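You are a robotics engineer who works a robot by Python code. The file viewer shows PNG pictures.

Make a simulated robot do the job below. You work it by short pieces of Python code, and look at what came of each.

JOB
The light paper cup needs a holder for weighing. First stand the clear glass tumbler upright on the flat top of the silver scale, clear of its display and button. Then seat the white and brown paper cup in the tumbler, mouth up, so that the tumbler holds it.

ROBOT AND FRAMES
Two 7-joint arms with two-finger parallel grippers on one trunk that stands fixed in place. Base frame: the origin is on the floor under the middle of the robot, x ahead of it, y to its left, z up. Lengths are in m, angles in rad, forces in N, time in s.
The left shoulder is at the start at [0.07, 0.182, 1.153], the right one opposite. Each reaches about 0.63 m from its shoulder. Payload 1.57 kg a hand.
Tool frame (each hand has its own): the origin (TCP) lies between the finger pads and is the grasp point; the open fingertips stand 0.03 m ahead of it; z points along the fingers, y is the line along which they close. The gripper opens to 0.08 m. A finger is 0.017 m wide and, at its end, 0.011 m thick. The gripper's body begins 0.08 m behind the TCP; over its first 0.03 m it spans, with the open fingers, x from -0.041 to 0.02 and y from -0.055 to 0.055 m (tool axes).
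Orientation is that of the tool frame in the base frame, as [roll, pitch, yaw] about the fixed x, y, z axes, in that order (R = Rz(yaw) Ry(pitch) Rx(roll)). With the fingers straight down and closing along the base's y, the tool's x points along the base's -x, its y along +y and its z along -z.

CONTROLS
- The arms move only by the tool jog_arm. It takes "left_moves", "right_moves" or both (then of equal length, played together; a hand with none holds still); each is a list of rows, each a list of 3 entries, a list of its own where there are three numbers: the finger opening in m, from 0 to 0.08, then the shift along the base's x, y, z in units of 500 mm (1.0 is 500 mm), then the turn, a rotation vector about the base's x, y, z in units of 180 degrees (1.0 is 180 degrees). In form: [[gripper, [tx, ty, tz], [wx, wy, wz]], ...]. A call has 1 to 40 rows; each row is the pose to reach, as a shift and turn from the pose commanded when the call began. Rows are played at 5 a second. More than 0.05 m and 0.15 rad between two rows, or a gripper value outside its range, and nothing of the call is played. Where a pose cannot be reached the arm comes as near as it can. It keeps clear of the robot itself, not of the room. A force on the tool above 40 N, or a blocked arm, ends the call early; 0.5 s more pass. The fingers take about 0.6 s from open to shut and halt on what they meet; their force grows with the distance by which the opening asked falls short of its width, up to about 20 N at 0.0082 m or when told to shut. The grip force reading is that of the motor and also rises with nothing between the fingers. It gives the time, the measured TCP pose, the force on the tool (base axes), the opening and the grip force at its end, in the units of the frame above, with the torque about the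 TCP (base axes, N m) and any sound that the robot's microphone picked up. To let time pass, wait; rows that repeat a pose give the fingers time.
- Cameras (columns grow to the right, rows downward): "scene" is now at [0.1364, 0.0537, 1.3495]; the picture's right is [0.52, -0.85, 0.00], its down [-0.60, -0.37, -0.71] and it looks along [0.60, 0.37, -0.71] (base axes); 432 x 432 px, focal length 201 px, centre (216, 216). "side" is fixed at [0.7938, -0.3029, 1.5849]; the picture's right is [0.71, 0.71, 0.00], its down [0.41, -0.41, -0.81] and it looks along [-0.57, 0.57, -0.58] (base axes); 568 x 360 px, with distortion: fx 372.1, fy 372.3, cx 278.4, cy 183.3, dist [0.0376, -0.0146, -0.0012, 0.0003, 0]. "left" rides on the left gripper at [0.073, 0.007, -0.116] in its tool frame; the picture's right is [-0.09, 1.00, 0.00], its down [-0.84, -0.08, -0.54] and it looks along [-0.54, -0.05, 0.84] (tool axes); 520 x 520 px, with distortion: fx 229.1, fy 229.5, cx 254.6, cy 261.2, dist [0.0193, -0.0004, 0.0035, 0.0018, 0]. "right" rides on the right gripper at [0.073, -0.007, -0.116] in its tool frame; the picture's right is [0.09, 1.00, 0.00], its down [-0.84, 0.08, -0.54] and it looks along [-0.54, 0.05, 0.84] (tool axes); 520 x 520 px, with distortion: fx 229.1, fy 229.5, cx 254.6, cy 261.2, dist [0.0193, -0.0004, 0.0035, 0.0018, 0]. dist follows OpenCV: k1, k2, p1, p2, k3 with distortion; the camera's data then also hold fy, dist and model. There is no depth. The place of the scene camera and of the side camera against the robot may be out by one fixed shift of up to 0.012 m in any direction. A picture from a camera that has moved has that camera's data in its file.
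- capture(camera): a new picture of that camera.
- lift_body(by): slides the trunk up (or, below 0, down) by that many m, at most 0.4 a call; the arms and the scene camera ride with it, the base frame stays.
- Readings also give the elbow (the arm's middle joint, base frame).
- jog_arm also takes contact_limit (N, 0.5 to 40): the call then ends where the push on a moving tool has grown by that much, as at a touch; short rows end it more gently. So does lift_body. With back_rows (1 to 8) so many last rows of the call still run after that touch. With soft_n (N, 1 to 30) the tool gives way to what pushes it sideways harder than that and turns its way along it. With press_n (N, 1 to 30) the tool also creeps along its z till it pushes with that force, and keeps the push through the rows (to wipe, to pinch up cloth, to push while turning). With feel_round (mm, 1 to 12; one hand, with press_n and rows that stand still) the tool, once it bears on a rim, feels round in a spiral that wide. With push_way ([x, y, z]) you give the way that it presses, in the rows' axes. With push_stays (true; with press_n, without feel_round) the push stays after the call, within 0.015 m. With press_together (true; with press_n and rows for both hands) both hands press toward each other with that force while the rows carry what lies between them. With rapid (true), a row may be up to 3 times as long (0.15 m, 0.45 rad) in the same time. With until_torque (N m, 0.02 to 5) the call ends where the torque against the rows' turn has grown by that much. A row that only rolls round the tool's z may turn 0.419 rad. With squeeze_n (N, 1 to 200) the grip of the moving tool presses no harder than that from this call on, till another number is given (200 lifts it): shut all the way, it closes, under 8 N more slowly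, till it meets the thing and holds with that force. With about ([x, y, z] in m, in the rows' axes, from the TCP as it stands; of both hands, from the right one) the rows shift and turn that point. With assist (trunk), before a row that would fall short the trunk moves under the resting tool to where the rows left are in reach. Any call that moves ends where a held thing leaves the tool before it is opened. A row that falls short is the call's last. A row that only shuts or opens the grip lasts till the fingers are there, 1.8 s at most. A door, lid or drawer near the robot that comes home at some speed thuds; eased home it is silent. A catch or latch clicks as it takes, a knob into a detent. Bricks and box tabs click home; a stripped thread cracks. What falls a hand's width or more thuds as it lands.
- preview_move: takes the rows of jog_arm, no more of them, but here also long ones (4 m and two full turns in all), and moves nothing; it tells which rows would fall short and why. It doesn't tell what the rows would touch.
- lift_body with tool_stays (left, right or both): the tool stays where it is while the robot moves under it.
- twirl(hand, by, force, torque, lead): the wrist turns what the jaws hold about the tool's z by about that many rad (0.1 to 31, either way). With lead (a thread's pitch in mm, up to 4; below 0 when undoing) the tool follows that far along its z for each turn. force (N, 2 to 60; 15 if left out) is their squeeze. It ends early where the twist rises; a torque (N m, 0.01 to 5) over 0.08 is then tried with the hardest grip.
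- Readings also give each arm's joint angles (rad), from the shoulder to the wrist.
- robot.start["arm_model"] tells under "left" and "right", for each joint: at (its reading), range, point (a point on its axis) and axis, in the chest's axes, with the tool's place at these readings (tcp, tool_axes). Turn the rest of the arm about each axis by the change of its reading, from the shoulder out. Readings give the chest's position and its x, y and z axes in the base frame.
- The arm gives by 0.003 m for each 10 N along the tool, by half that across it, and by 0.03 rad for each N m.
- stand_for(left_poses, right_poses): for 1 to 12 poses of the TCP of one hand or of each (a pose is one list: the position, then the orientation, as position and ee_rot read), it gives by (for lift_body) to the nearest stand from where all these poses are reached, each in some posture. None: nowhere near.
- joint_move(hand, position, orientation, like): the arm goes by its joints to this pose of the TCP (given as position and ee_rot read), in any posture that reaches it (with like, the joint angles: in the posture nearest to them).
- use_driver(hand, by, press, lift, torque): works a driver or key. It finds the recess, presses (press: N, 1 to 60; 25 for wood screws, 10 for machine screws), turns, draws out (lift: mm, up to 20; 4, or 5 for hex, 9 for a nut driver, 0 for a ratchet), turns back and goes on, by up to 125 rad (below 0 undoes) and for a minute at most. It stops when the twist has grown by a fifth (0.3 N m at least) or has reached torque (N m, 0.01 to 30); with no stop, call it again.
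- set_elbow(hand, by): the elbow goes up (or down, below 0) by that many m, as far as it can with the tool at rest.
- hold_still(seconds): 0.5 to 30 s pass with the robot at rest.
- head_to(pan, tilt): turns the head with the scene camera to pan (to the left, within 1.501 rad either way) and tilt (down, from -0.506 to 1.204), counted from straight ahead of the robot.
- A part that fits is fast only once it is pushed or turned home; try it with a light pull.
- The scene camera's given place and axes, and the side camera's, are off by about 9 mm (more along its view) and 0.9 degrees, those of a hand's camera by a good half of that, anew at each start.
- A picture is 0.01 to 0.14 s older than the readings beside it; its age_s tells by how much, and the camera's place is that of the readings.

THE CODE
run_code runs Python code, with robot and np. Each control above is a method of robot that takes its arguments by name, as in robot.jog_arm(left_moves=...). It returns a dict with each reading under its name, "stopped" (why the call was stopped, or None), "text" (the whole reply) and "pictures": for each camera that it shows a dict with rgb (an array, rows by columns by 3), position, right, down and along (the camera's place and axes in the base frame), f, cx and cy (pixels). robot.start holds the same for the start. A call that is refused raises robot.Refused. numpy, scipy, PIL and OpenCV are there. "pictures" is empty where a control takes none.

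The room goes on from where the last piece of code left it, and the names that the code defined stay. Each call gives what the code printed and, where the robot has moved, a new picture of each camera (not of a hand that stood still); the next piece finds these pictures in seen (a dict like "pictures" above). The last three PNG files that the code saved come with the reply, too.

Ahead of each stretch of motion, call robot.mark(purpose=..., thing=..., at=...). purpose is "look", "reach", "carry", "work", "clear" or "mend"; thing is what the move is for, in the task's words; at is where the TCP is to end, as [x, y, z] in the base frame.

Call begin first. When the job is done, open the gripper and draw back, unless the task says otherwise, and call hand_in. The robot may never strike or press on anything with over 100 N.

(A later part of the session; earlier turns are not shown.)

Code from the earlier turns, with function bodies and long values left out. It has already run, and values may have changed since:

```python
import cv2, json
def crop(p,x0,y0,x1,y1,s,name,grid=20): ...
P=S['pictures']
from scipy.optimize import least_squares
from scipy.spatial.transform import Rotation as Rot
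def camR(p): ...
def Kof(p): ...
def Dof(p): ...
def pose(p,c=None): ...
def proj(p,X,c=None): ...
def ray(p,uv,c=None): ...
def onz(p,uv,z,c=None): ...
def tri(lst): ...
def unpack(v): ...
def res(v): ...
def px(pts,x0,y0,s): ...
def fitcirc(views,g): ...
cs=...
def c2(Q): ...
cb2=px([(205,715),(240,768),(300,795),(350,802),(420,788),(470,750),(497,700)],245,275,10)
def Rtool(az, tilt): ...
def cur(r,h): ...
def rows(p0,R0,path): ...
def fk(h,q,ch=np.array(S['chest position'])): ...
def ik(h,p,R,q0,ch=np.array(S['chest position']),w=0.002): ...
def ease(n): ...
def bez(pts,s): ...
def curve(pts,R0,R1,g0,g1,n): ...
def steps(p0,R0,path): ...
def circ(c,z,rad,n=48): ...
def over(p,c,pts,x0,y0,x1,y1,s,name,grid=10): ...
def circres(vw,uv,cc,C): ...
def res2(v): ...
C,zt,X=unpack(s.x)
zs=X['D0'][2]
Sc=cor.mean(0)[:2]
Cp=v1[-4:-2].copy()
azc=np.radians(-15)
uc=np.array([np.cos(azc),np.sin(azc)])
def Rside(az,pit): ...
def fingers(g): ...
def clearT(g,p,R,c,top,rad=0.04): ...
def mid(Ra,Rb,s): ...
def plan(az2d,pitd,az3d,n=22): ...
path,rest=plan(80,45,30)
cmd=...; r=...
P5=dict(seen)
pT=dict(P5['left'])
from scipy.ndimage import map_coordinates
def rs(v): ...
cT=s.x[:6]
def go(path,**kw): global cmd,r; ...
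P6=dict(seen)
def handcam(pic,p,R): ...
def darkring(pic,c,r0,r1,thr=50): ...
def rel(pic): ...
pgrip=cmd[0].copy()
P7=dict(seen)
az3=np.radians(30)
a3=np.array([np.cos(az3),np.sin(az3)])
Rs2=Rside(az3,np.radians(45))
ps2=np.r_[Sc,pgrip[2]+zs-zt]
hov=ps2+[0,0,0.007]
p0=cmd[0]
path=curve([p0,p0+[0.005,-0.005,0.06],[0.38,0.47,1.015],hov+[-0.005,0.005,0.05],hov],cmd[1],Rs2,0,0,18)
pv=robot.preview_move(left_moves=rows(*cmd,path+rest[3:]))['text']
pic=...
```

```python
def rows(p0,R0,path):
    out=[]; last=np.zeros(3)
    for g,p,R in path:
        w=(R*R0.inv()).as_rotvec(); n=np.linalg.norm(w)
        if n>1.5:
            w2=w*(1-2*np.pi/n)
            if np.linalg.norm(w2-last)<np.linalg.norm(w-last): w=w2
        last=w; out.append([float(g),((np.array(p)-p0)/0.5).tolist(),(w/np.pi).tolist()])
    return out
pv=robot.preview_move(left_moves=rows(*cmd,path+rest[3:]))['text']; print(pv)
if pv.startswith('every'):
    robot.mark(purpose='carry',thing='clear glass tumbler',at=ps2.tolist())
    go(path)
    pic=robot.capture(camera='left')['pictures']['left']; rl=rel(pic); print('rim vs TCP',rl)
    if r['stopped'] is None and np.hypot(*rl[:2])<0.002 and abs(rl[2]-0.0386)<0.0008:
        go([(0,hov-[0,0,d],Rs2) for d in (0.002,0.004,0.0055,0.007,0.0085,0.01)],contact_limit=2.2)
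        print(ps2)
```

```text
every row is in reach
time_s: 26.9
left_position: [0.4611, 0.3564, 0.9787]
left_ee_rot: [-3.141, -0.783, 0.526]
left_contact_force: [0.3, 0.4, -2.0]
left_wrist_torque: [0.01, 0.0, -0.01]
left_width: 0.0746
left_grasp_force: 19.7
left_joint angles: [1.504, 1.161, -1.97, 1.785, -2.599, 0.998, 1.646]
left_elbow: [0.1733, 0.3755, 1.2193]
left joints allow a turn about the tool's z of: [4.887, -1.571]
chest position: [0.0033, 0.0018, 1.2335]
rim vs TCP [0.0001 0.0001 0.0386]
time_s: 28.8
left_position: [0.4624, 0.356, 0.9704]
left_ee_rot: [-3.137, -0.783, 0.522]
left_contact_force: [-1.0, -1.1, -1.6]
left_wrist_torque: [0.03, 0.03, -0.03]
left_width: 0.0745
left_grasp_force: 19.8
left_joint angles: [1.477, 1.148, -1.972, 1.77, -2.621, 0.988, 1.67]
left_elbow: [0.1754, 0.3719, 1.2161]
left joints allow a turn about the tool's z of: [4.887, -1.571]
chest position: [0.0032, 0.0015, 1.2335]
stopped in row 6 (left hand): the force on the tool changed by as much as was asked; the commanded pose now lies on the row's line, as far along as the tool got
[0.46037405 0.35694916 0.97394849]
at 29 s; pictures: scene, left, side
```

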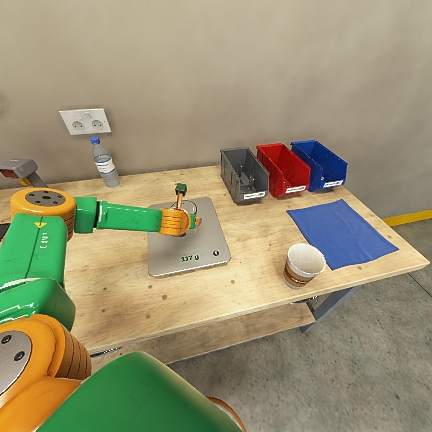

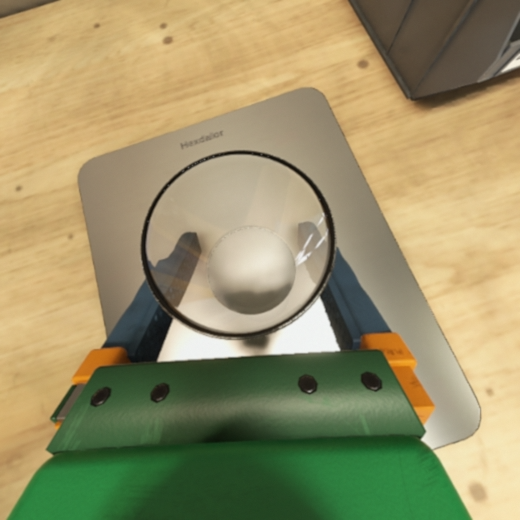

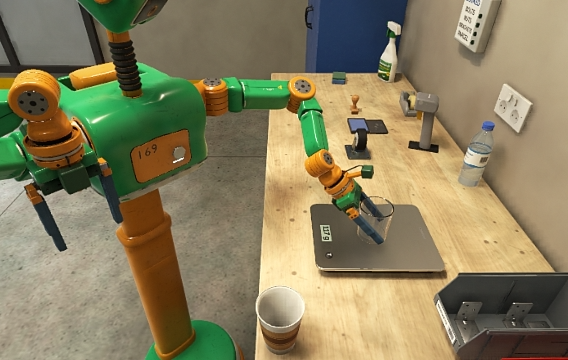

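```python
from scipy.interpolate import CubicSpline
def Rt2(az,tilt): return Rtool(az,tilt)*Rot.from_rotvec([0,0,np.pi])
P8=dict(seen)
cmd=(np.r_[Sc,0.972],Rs2); T3=Sc+[0.001,-0.0005]
tiltC=np.radians(6.6); Rc=Rt2(azc,tiltC); preC=np.r_[Cp-0.051*uc,1.075]
p0=cmd[0]; A3=np.r_[a3,0]
back=[(0.08,p0-A3*d+[0,0,h],Rs2) for d,h in((0.004,0),(0.014,0),(0.029,0.001),(0.047,0.004),(0.066,0.010))]
pb=back[-1][1]
n=14; tt=np.arange(1,n+1)/n; ss=np.where(tt<0.7,tt/0.85,1-(1-tt)**2/(0.6*0.85)); er=ease(n)
on=[(0.08-0.04*e,bez([pb,pb-A3*0.07+[0,0,0.04],[0.40,0.10,1.095],preC],s),mid(Rs2,Rc,e)) for s,e in zip(ss,er)]
path=back+on
print(steps(*cmd,path)); print([tuple(map(float,clearT(g,p,R,T3,1.022,0.0375))) for g,p,R in path]); print([float(clearT(g,p,R,Cp,1.012,0.046)[0]) for g,p,R in path])
azs=np.radians(20); us=np.array([np.cos(azs),np.sin(azs)])
rest=[(0.03,np.r_[Cp-0.043*uc,1.005],Rc),(0.0,np.r_[Cp-0.055*uc,1.12],Rc),(0,np.r_[T3-0.043*us,1.16],Rt2(azs,tiltC)),(0,np.r_[T3-0.043*us,1.055],Rt2(azs,tiltC))]
pv=robot.preview_move(left_moves=rows(*cmd,path+rest))['text']; print(pv)
if pv.startswith('every') and min(clearT(g,p,R,T3,1.022)[0] for g,p,R in on)>0.012 and steps(*cmd,path)[0]<0.049:
    robot.mark(purpose='clear',thing='clear glass tumbler',at=pb.tolist())
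    go([(0.08,*cmd)])
    if r['stopped'] is None and r['left_width']>0.0792:
        go(back)
        if r['stopped'] is None:
            P9=robot.capture(camera='left')['pictures']; cmd9=cmd
            robot.mark(purpose='reach',thing='white and brown paper cup',at=rest[0][1].tolist())
            on=curve([pb,pb-A3*0.07+[0,0,0.04],[0.40,0.10,1.095],preC],Rs2,Rc,0.08,0.04,15)
            go(on)
```

```text
(np.float64(0.03466326061143211), 0.1017928247161677)
[(0.002, 0.943), (0.002, 0.943), (0.002, 0.944), (0.006, 0.947), (0.017, 0.953), (0.029, 0.963), (0.04, 0.974), (0.053, 0.984), (0.071, 0.995), (0.092, 1.005), (0.118, 1.015), (0.146, 1.024), (0.177, 1.032), (0.209, 1.038), (0.24, 1.042), (0.266, 1.043), (0.283, 1.043), (0.293, 1.042), (0.296, 1.042)]
[0.232, 0.23, 0.226, 0.223, 0.221, 0.217, 0.209, 0.195, 0.177, 0.156, 0.131, 0.103, 0.076, 0.054, 0.041, 0.039, 0.037, 0.036, 0.035]
every row is in reach
time_s: 30.0
left_position: [0.4612, 0.3567, 0.9713]
left_ee_rot: [-3.139, -0.782, 0.522]
left_contact_force: [0.4, 0.0, -0.5]
left_mean force: [0.08, 0.32, -0.43]
left_wrist_torque: [-0.02, 0.04, 0.02]
left_width: 0.0801
left_grasp_force: 0.0
left_joint angles: [1.477, 1.148, -1.972, 1.763, -2.62, 0.981, 1.665]
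left_elbow: [0.1754, 0.3719, 1.2161]
left joints allow a turn about the tool's z of: [4.887, -1.571]
chest position: [0.0024, -0.0002, 1.2344]
time_s: 31.5
left_position: [0.4027, 0.324, 0.9805]
left_ee_rot: [-3.139, -0.783, 0.522]
left_contact_force: [0.4, 0.1, -0.3]
left_wrist_torque: [0.03, -0.03, 0.0]
left_width: 0.0801
left_grasp_force: 0.1
left_joint angles: [1.447, 1.283, -1.962, 2.155, -2.742, 1.227, 1.794]
left_elbow: [0.1508, 0.3849, 1.2175]
left joints allow a turn about the tool's z of: [5.061, -1.222]
chest position: [0.0027, -0.0007, 1.234]
time_s: 35.6
left_position: [0.4441, 0.0081, 1.0731]
left_ee_rot: [3.03, 0.005, 1.305]
left_contact_force: [0.7, -0.4, 0.1]
left_wrist_torque: [0.01, 0.02, -0.03]
left_width: 0.0401
left_grasp_force: 0.0
left_joint angles: [1.642, 0.045, -1.443, 1.014, -1.648, 1.628, 2.271]
left_elbow: [0.2875, 0.1707, 1.2529]
left joints allow a turn about the tool's z of: [5.236, -0.698]
chest position: [0.0036, -0.0008, 1.2359]
at 36 s; pictures: scene, left, side
```

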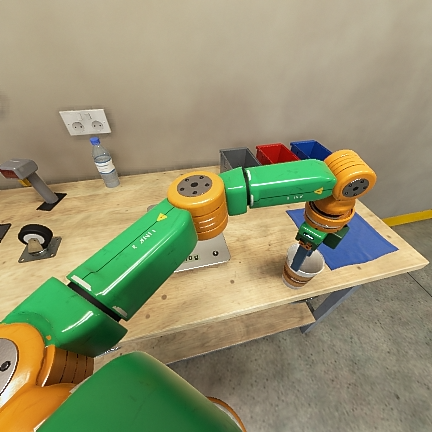

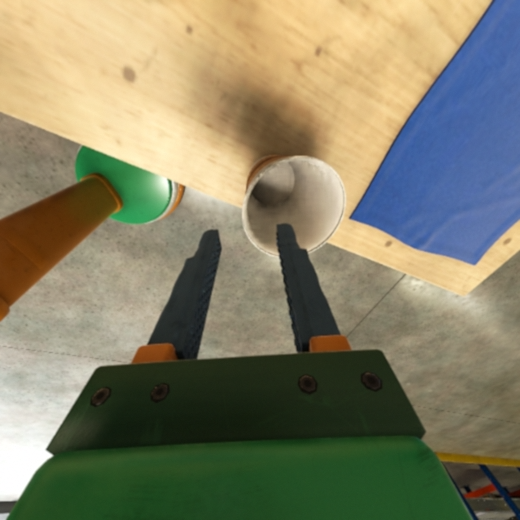

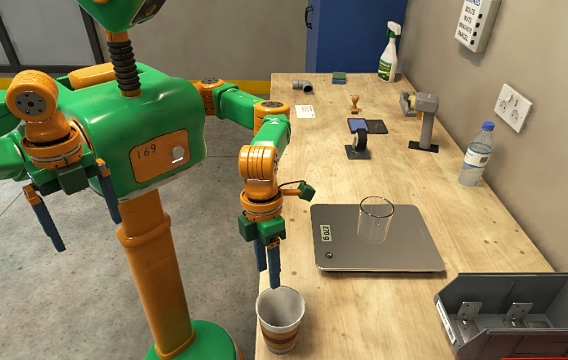

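```python
P10=dict(seen); r10=r; cmd10=cmd
hc=handcam(P10['left'],cmd[0],mid(cmd[1],cur(r,'left')[1],0.7))
over(hc,None,np.r_[circ(Cp,1.009,0.0455),circ(Cp,zt,0.030)],230,140,360,270,7,'a.png')
over(P10['side'],C['side'],np.r_[circ(T3,1.021,0.0387,24),circ(T3,zs,0.0345,24)],305,180,450,280,7,'b.png')
over(P5['scene'],C['scene'],np.r_[circ(Cp,1.009,0.0455,24),circ(Cp,zt,0.030,24)],270,230,340,300,12,'c.png')
```

```text
at 36 s; pictures: a.png, b.png, c.png
```

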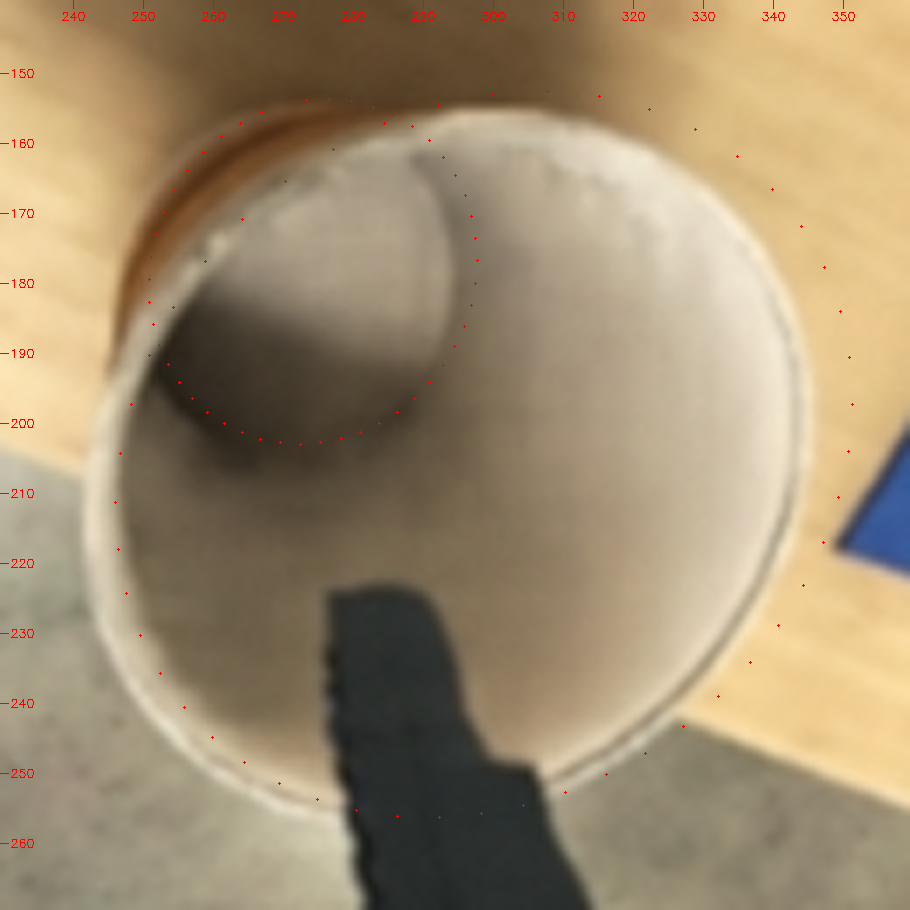

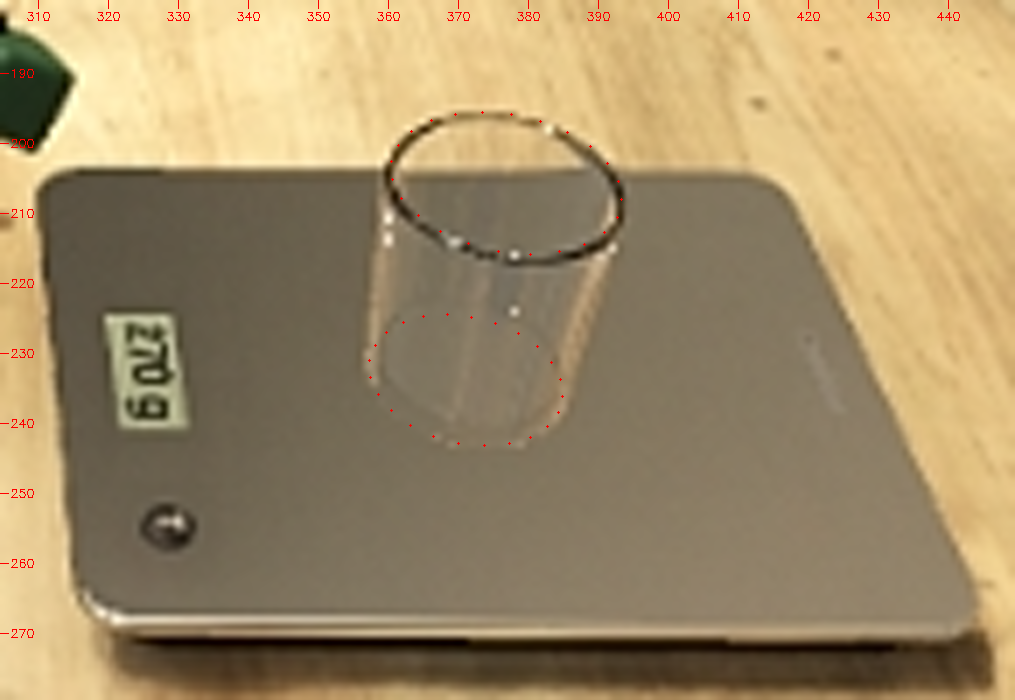

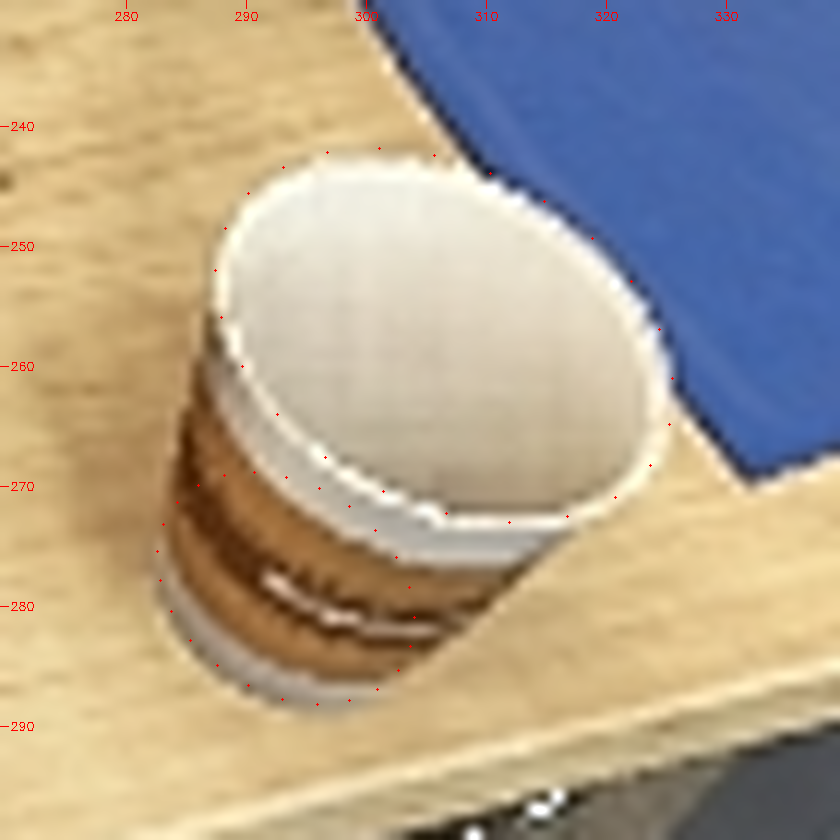

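```python
cl10=px([(84,520),(108,390),(190,250),(330,145),(490,106),(640,140),(760,250),(812,410),(785,570),(690,705),(570,790),(300,812),(180,755),(110,655)],230,140,7)
for z in (1.005,1.007,1.009): print(z,c2(onz(hc,cl10,z)))
Cq=c2(onz(hc,cl10,1.007))[:2]; print(Cq-Cp)
pc=np.r_[Cq-0.0415*uc,1.005]
p0=cmd[0]
path=curve([p0,pc-Rc.apply([0,0,0.045]),pc],Rc,Rc,0.04,0.02,7)
pv=robot.preview_move(left_moves=rows(*cmd,path))['text']; print(pv)
if pv.startswith('every') and np.linalg.norm(Cq-Cp)<0.007:
    robot.mark(purpose='reach',thing='white and brown paper cup',at=pc.tolist())
    go(path)
    P11=robot.capture(camera='left')['pictures']
    over(handcam(P11['left'],cmd[0],cur(r,'left')[1]),None,np.r_[circ(Cq,1.007,0.045),circ(Cq,zt,0.030)],210,150,430,350,4,'a.png')
    if r['stopped'] is None and np.linalg.norm(r['left_contact_force'])<2.5:
        go([(0.001,*cmd)])
```

```text
1.005 [ 0.4885 -0.0067  0.0464]
1.007 [ 0.4882 -0.0058  0.0459]
1.009 [ 0.4879 -0.0048  0.0454]
[-0.00429615 -0.00112423]
every row is in reach
time_s: 37.5
left_position: [0.4494, 0.0049, 1.0034]
left_ee_rot: [3.034, -0.002, 1.307]
left_contact_force: [0.8, -0.1, 0.3]
left_wrist_torque: [-0.01, -0.01, -0.02]
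left_width: 0.0215
left_grasp_force: 0.1
left_joint angles: [1.487, 0.009, -1.525, 0.951, -1.735, 1.471, 2.25]
left_elbow: [0.2904, 0.1621, 1.2185]
left joints allow a turn about the tool's z of: [5.236, -0.698]
chest position: [0.0036, -0.0008, 1.2359]
time_s: 38.0
left_position: [0.4508, 0.0059, 1.0049]
left_ee_rot: [3.023, 0.006, 1.306]
left_contact_force: [0.8, 0.7, 3.2]
left_mean force: [0.02, 0.2, 1.35]
left_wrist_torque: [-0.1, -0.12, 0.0]
left_width: 0.0036
left_grasp_force: 19.9
left_joint angles: [1.489, 0.023, -1.524, 0.974, -1.737, 1.466, 2.258]
left_elbow: [0.2889, 0.1628, 1.2168]
left joints allow a turn about the tool's z of: [5.236, -0.698]
chest position: [0.0017, -0.0007, 1.235]
at 38 s; pictures: scene, left, side, a.png
```

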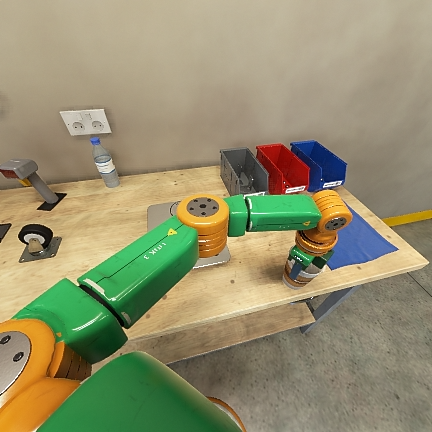

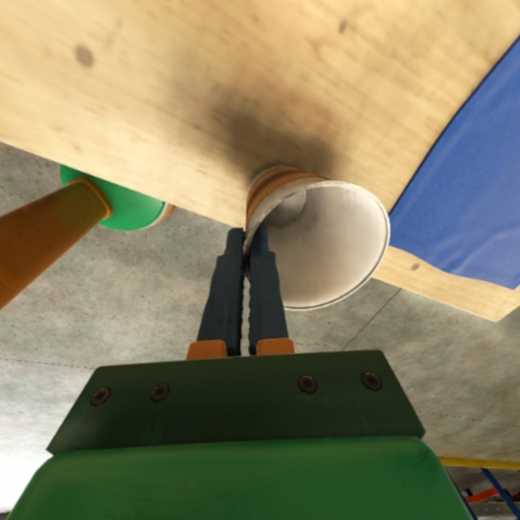

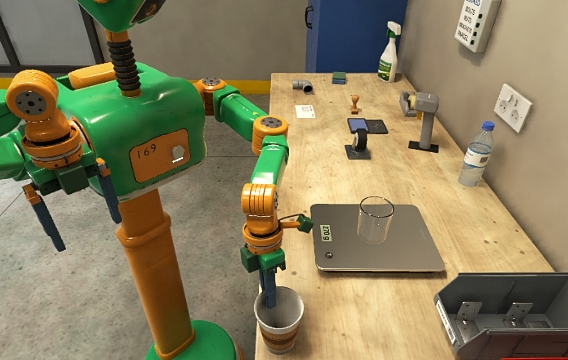

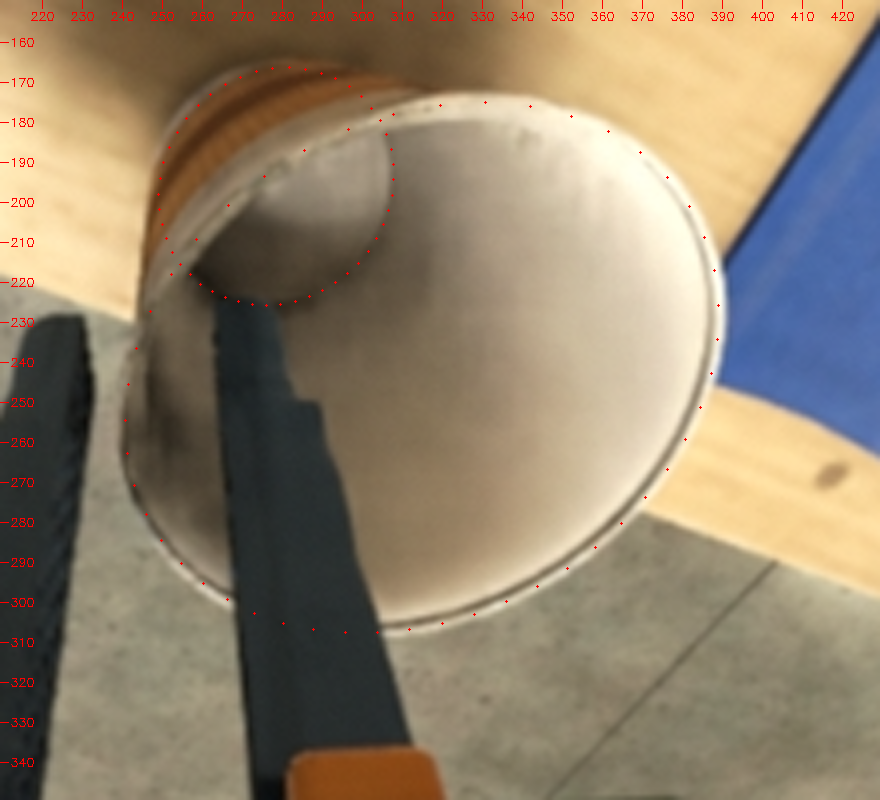

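```python
P12=dict(seen)
robot.mark(purpose='carry',thing='white and brown paper cup',at=np.r_[T3-0.0415*us,1.062].tolist())
go(curve([cmd[0],cmd[0]+[0,0,0.02]],cmd[1],cmd[1],0.001,0.001,3))
pic=robot.capture(camera='left')['pictures']['left']
crop(P12['left'],210,150,430,350,4,'a.png',10); crop(pic,210,150,430,350,4,'b.png',10)
sd=robot.capture(camera='side')['pictures']['side']; crop(sd,245,265,320,360,10,'c.png',10)
```

```text
time_s: 39.0
left_position: [0.4495, 0.0057, 1.0232]
left_ee_rot: [3.03, 0.005, 1.305]
left_contact_force: [0.1, 0.8, -0.5]
left_wrist_torque: [0.02, 0.03, -0.01]
left_width: 0.0038
left_grasp_force: 19.9
left_joint angles: [1.532, 0.023, -1.503, 0.977, -1.712, 1.513, 2.258]
left_elbow: [0.2909, 0.1623, 1.2302]
left joints allow a turn about the tool's z of: [5.236, -0.698]
chest position: [0.0038, -0.0008, 1.2367]
at 39 s; pictures: scene, left, side, a.png, b.png, c.png
```

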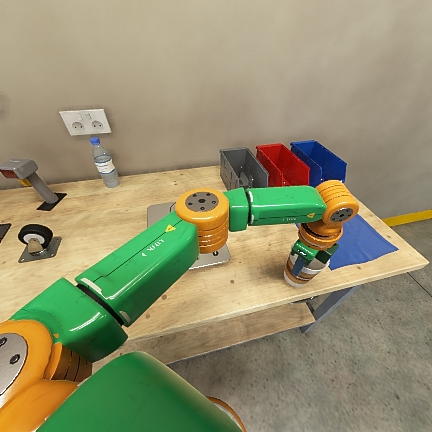

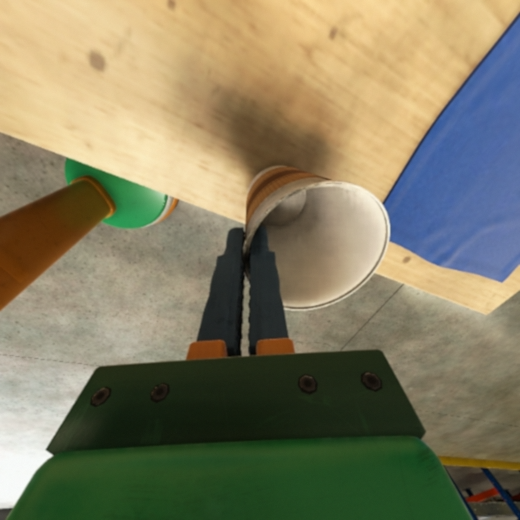

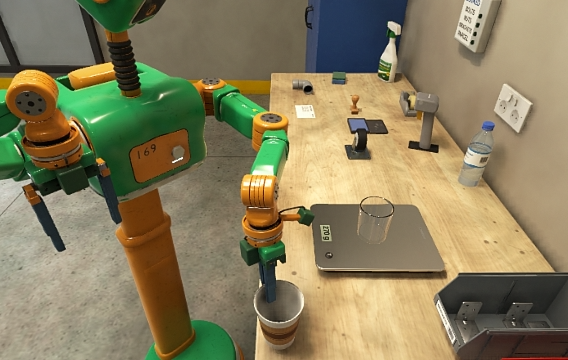

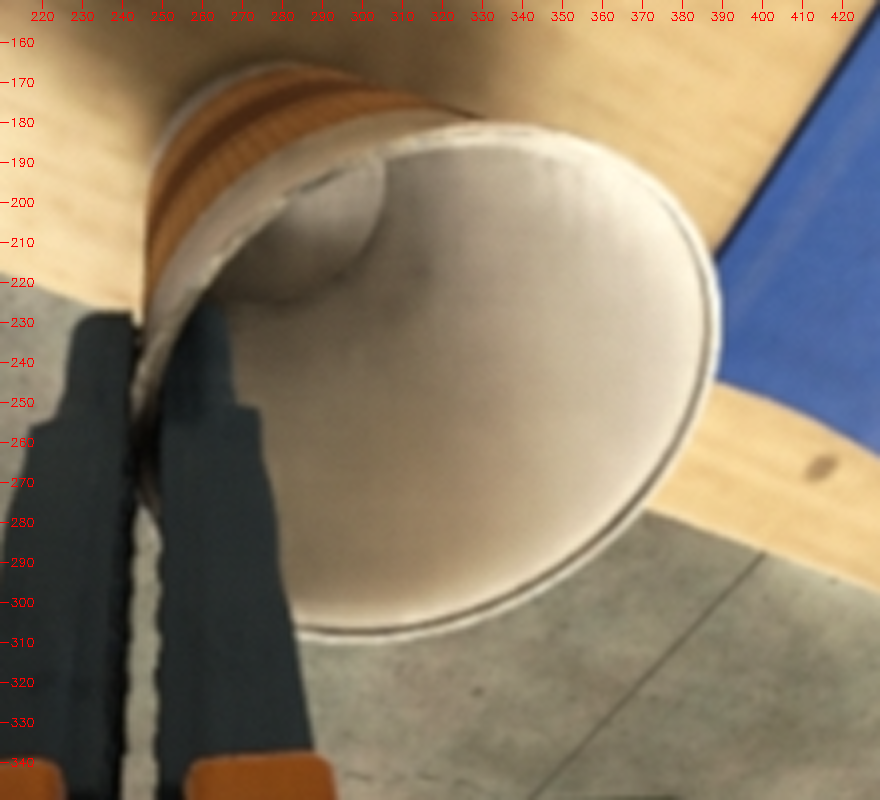

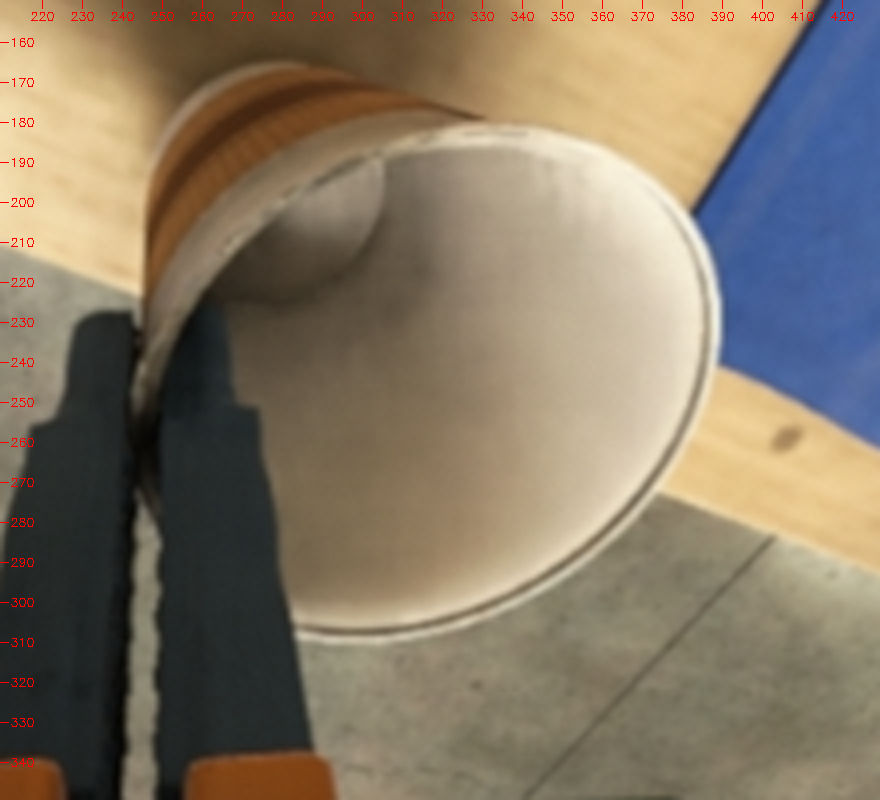

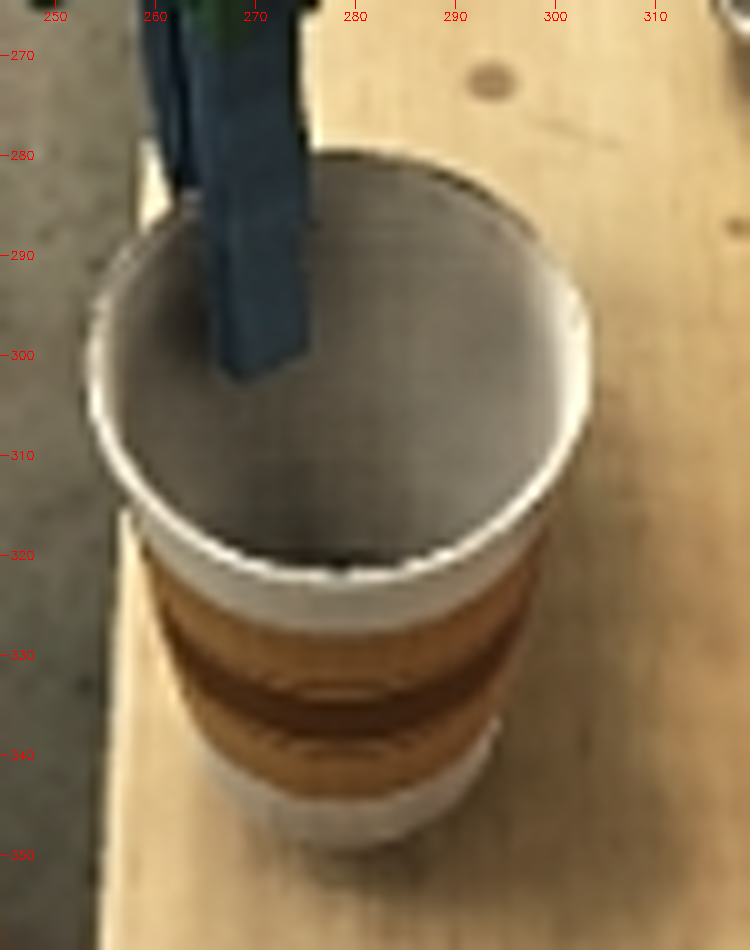

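```python
rimA=px([(122,440),(140,330),(200,225),(300,143),(400,103),(480,91),(600,118),(690,195),(727,310),(700,435),(620,540),(510,608),(400,635),(220,603),(160,550),(130,495)],210,150,4)
flA=px([(386,135),(394,175),(382,225),(350,272),(300,300),(250,303),(200,285)],210,150,4)
rimB=px([(135,400),(165,320),(215,245),(300,175),(400,133),(490,121),(600,145),(685,215),(722,325),(695,445),(620,540),(500,615),(370,644),(300,637)],210,150,4)
flB=px([(381,160),(385,185),(374,230),(345,270),(300,297),(260,304),(215,293)],210,150,4)
Rm=cur(r,'left')[1]; h0=handcam(pic,np.zeros(3),Rm)
def onpl(p,uv,c,n,cc=None):
    t,d=ray(p,uv,cc); return t+d*(((c-t)@n)/(d@n))[:,None]
def cupfit(rim,fl,rr=0.045,rf=0.0295,L=0.105):
    def f(v):
        n=np.r_[v[3:5],1]; n/=np.linalg.norm(n); c=v[:3]; b=c-L*n
        return np.r_[np.linalg.norm(onpl(h0,rim,c,n)-c,axis=1)-rr,0.6*(np.linalg.norm(onpl(h0,fl,b,n)-b,axis=1)-rf)]
    s=least_squares(f,[0.04,-0.01,0.005,0,0]); return s.x,np.std(s.fun)
A,ea=cupfit(rimA,flA); B,eb=cupfit(rimB,flB); print(A.round(4),ea,B.round(4),eb)
n=np.r_[B[3:5],1]; n/=np.linalg.norm(n)
def circ3(c,n,rad,k=24):
    e1=np.cross(n,[0,1,0]); e1/=np.linalg.norm(e1); e2=np.cross(n,e1); a=np.linspace(0,2*np.pi,k,endpoint=False)
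    return c+rad*(np.outer(np.cos(a),e1)+np.outer(np.sin(a),e2))
over(h0,None,np.r_[circ3(B[:3],n,0.045,48),circ3(B[:3]-0.105*n,n,0.0295,48)],210,150,430,350,4,'a.png')
# side view before / after
sb=px([(88,365),(115,265),(170,205),(340,149),(460,175),(550,245),(594,365),(560,475),(455,558),(340,582),(215,553),(120,468)],245,265,10)
bb=px([(200,755),(235,815),(290,843),(340,850),(410,836),(465,795),(495,740)],245,265,10)
print('before',c2(onz(P['side'],cs,1.008,C['side'])),c2(onz(P['side'],cb2,zt,C['side'])))
print('after',c2(onz(P['side'],sb,1.028,C['side'])),c2(onz(P['side'],bb,zt+0.02,C['side'])))
h9=handcam(P9['left'],cmd9[0],cmd9[1]); crop(P9['left'],130,20,340,260,3,'b.png')
ring=darkring(P9['left'],(230,120),50,95,30); print(len(ring),[c2(onz(h9,ring,z)) for z in(1.019,1.021)],T3)
```

```text
[ 0.0398 -0.0086  0.006   0.0042 -0.0033] 0.0003961699926480692 [ 0.0396 -0.012   0.0053  0.0155 -0.0373] 0.0005105482084675924
before [ 0.4921 -0.0044  0.0451] [ 0.4916 -0.0042  0.0314]
after [ 0.4927 -0.0079  0.0457] [ 0.4925 -0.0064  0.0303]
9 [array([0.4611, 0.3549, 0.0389]), array([0.4595, 0.3538, 0.0381])] [0.46137405 0.35644916]
at 39 s; pictures: a.png, b.png
```

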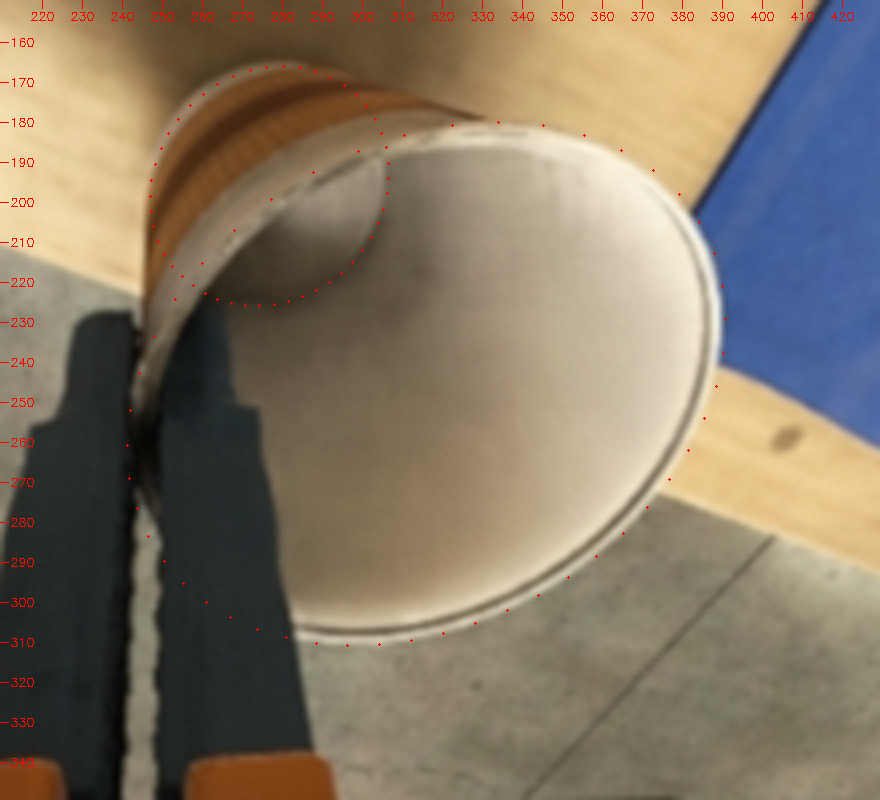

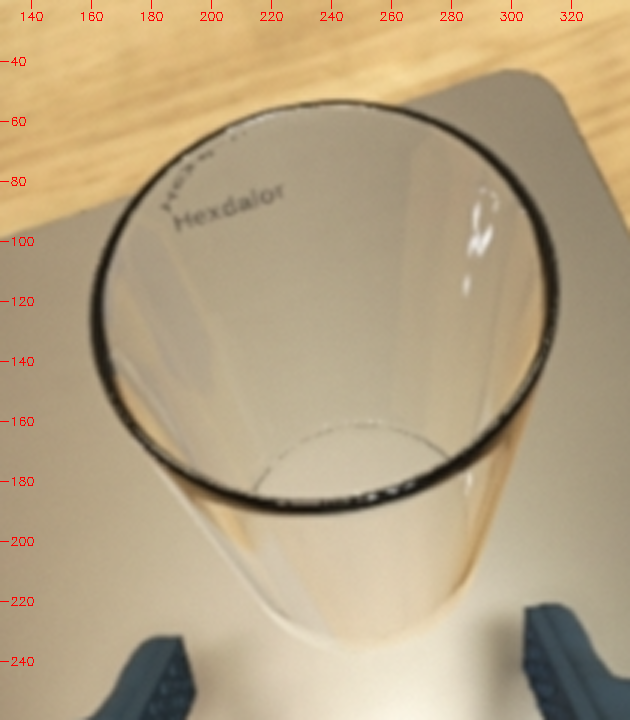

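```python
T3=np.array([0.461,0.3557]); zr=1.020
n=np.array([0.009,-0.029,1]); n/=np.linalg.norm(n)
cTool=Rm.inv().apply(B[:3]); nTool=Rm.inv().apply(n)
D=Rot.from_rotvec([0,0,azs-azc])*Rot.from_rotvec(np.cross(n,[0,0,1]))
Rp=D*cmd[1]; off=D.apply(B[:3])
hov=np.r_[T3,zr+0.014+0.111]-off; seat=np.r_[T3,zr+0.047]-off
p0=cmd[0]
path=curve([p0,p0+[-0.01,0.02,0.09],[0.425,0.19,1.175],hov+[0,-0.015,0.045],hov],cmd[1],Rp,0.001,0.001,18)
print(steps(*cmd,path),hov,seat)
for g,p,R in path[9:]:
    b=p+R.apply(cTool-0.111*nTool); print(round(np.linalg.norm(b[:2]-T3),3),round(b[2]-zr,3),end=' | ')
pv=robot.preview_move(left_moves=rows(*cmd,path+[(0.001,seat,Rp)]))['text']; print(pv)
if pv.startswith('every'):
    robot.mark(purpose='carry',thing='white and brown paper cup',at=seat.tolist())
    go(path)
    pic=robot.capture(camera='left')['pictures']['left']; sd=robot.capture(camera='side')['pictures']['side']
    pm,Rm2=cur(r,'left'); c=pm+Rm2.apply(cTool); nn=Rm2.apply(nTool); print(c,nn)
    M=np.r_[circ3(c,nn,0.045),circ3(c-0.111*nn,nn,0.030),circ(T3,zr,0.0387,36)]
    over(handcam(pic,pm,Rm2),None,M,210,120,430,340,4,'a.png'); over(sd,C['side'],M,340,130,430,260,7,'b.png')
```

```text
(np.float64(0.03694516570467146), 0.04530334673487456) [0.42179507 0.34271289 1.13899145] [0.42179507 0.34271289 1.06099145]
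0.136 0.033 | 0.102 0.038 | 0.07 0.039 | 0.043 0.037 | 0.022 0.032 | 0.009 0.026 | 0.003 0.02 | 0.0 0.016 | 0.001 0.014 | every row is in reach
time_s: 43.5
left_position: [0.4234, 0.3414, 1.1379]
left_ee_rot: [3.012, 0.024, 1.914]
left_contact_force: [0.5, 0.2, 0.3]
left_wrist_torque: [0.03, -0.01, 0.01]
left_width: 0.0038
left_grasp_force: 19.9
left_joint angles: [1.847, 0.981, -1.468, 1.162, -1.607, 1.81, 2.093]
left_elbow: [0.2044, 0.3512, 1.2765]
left joints allow a turn about the tool's z of: [5.061, -0.873]
chest position: [0.0026, 0.0007, 1.2352]
[0.46262849 0.35428614 1.1439718 ] [ 6.25779352e-04 -6.79345135e-03  9.99976728e-01]
at 44 s; pictures: scene, left, side, a.png, b.png
```

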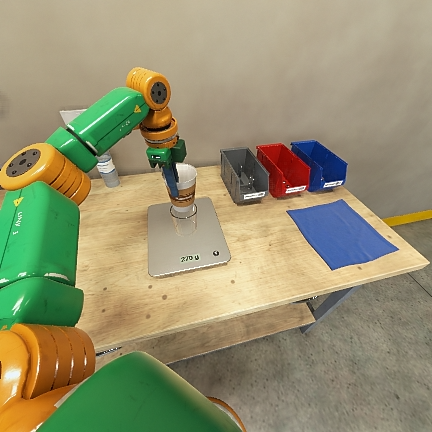

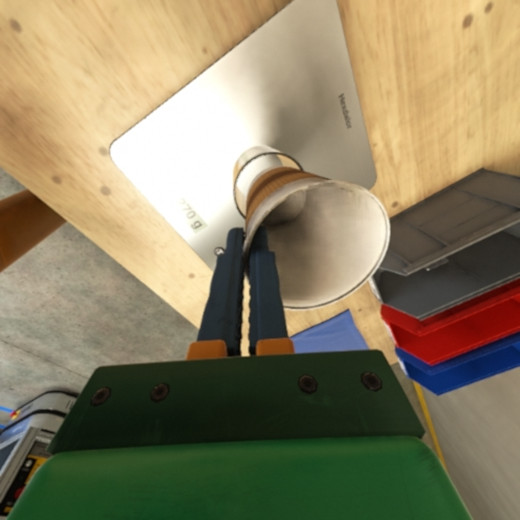

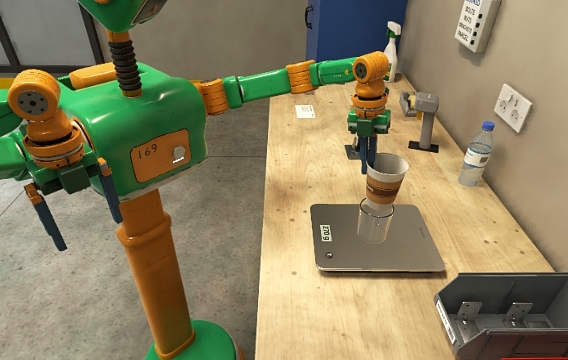

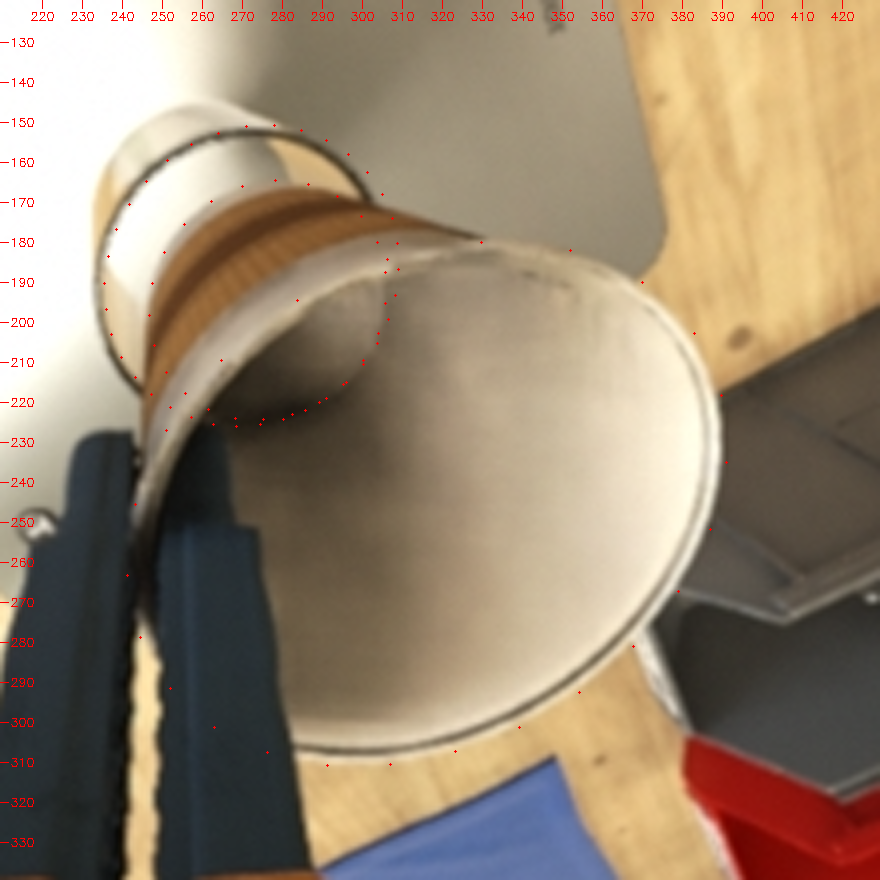

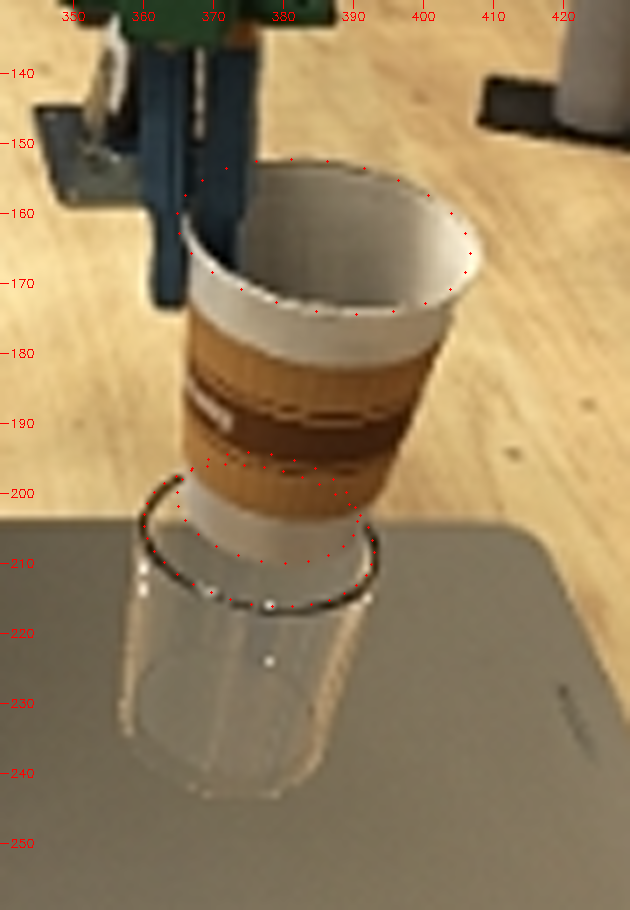

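```python
p0=cmd[0]; dxy=np.array([-0.0025,0.0005])
zz=np.r_[np.arange(p0[2]-0.005,1.078,-0.005),np.arange(1.076,1.0545,-0.003)]
path=[(0.001,np.r_[p0[:2]+dxy*min(1,(i+1)/4),z],Rp) for i,z in enumerate(zz)]
robot.mark(purpose='carry',thing='white and brown paper cup',at=(seat+np.r_[dxy,0]).tolist())
go(path,contact_limit=2.2)
pic=robot.capture(camera='left')['pictures']['left']; sd=robot.capture(camera='side')['pictures']['side']; sc=robot.capture(camera='scene')['pictures']['scene']
pm,Rm2=cur(r,'left'); c=pm+Rm2.apply(cTool); nn=Rm2.apply(nTool); print(c,nn)
M=np.r_[circ3(c,nn,0.045),circ(T3,zr,0.0387,36),circ(T3,zs,0.0345,24)]
over(handcam(pic,pm,Rm2),None,M,210,120,430,340,4,'a.png'); over(sd,C['side'],M,310,150,430,260,8,'b.png'); crop(sc,140,150,240,280,7,'c.png')
```

```text
time_s: 46.8
left_position: [0.422, 0.3432, 1.0777]
left_ee_rot: [3.01, 0.026, 1.915]
left_contact_force: [-0.3, -0.5, -0.7]
left_wrist_torque: [-0.02, -0.04, -0.01]
left_width: 0.0038
left_grasp_force: 19.9
left_joint angles: [1.681, 1.072, -1.489, 1.307, -1.618, 1.63, 2.149]
left_elbow: [0.1932, 0.3646, 1.2516]
left joints allow a turn about the tool's z of: [5.061, -0.873]
chest position: [0.0029, 0.0008, 1.2351]
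stopped in row 14 (left hand): the force on the tool changed by as much as was asked; the commanded pose now lies on the row's line, as far along as the tool got
[0.46119931 0.35613471 1.08385643] [-0.00192406 -0.00558487  0.99998255]
at 47 s; pictures: scene, left, side, a.png, b.png, c.png
```

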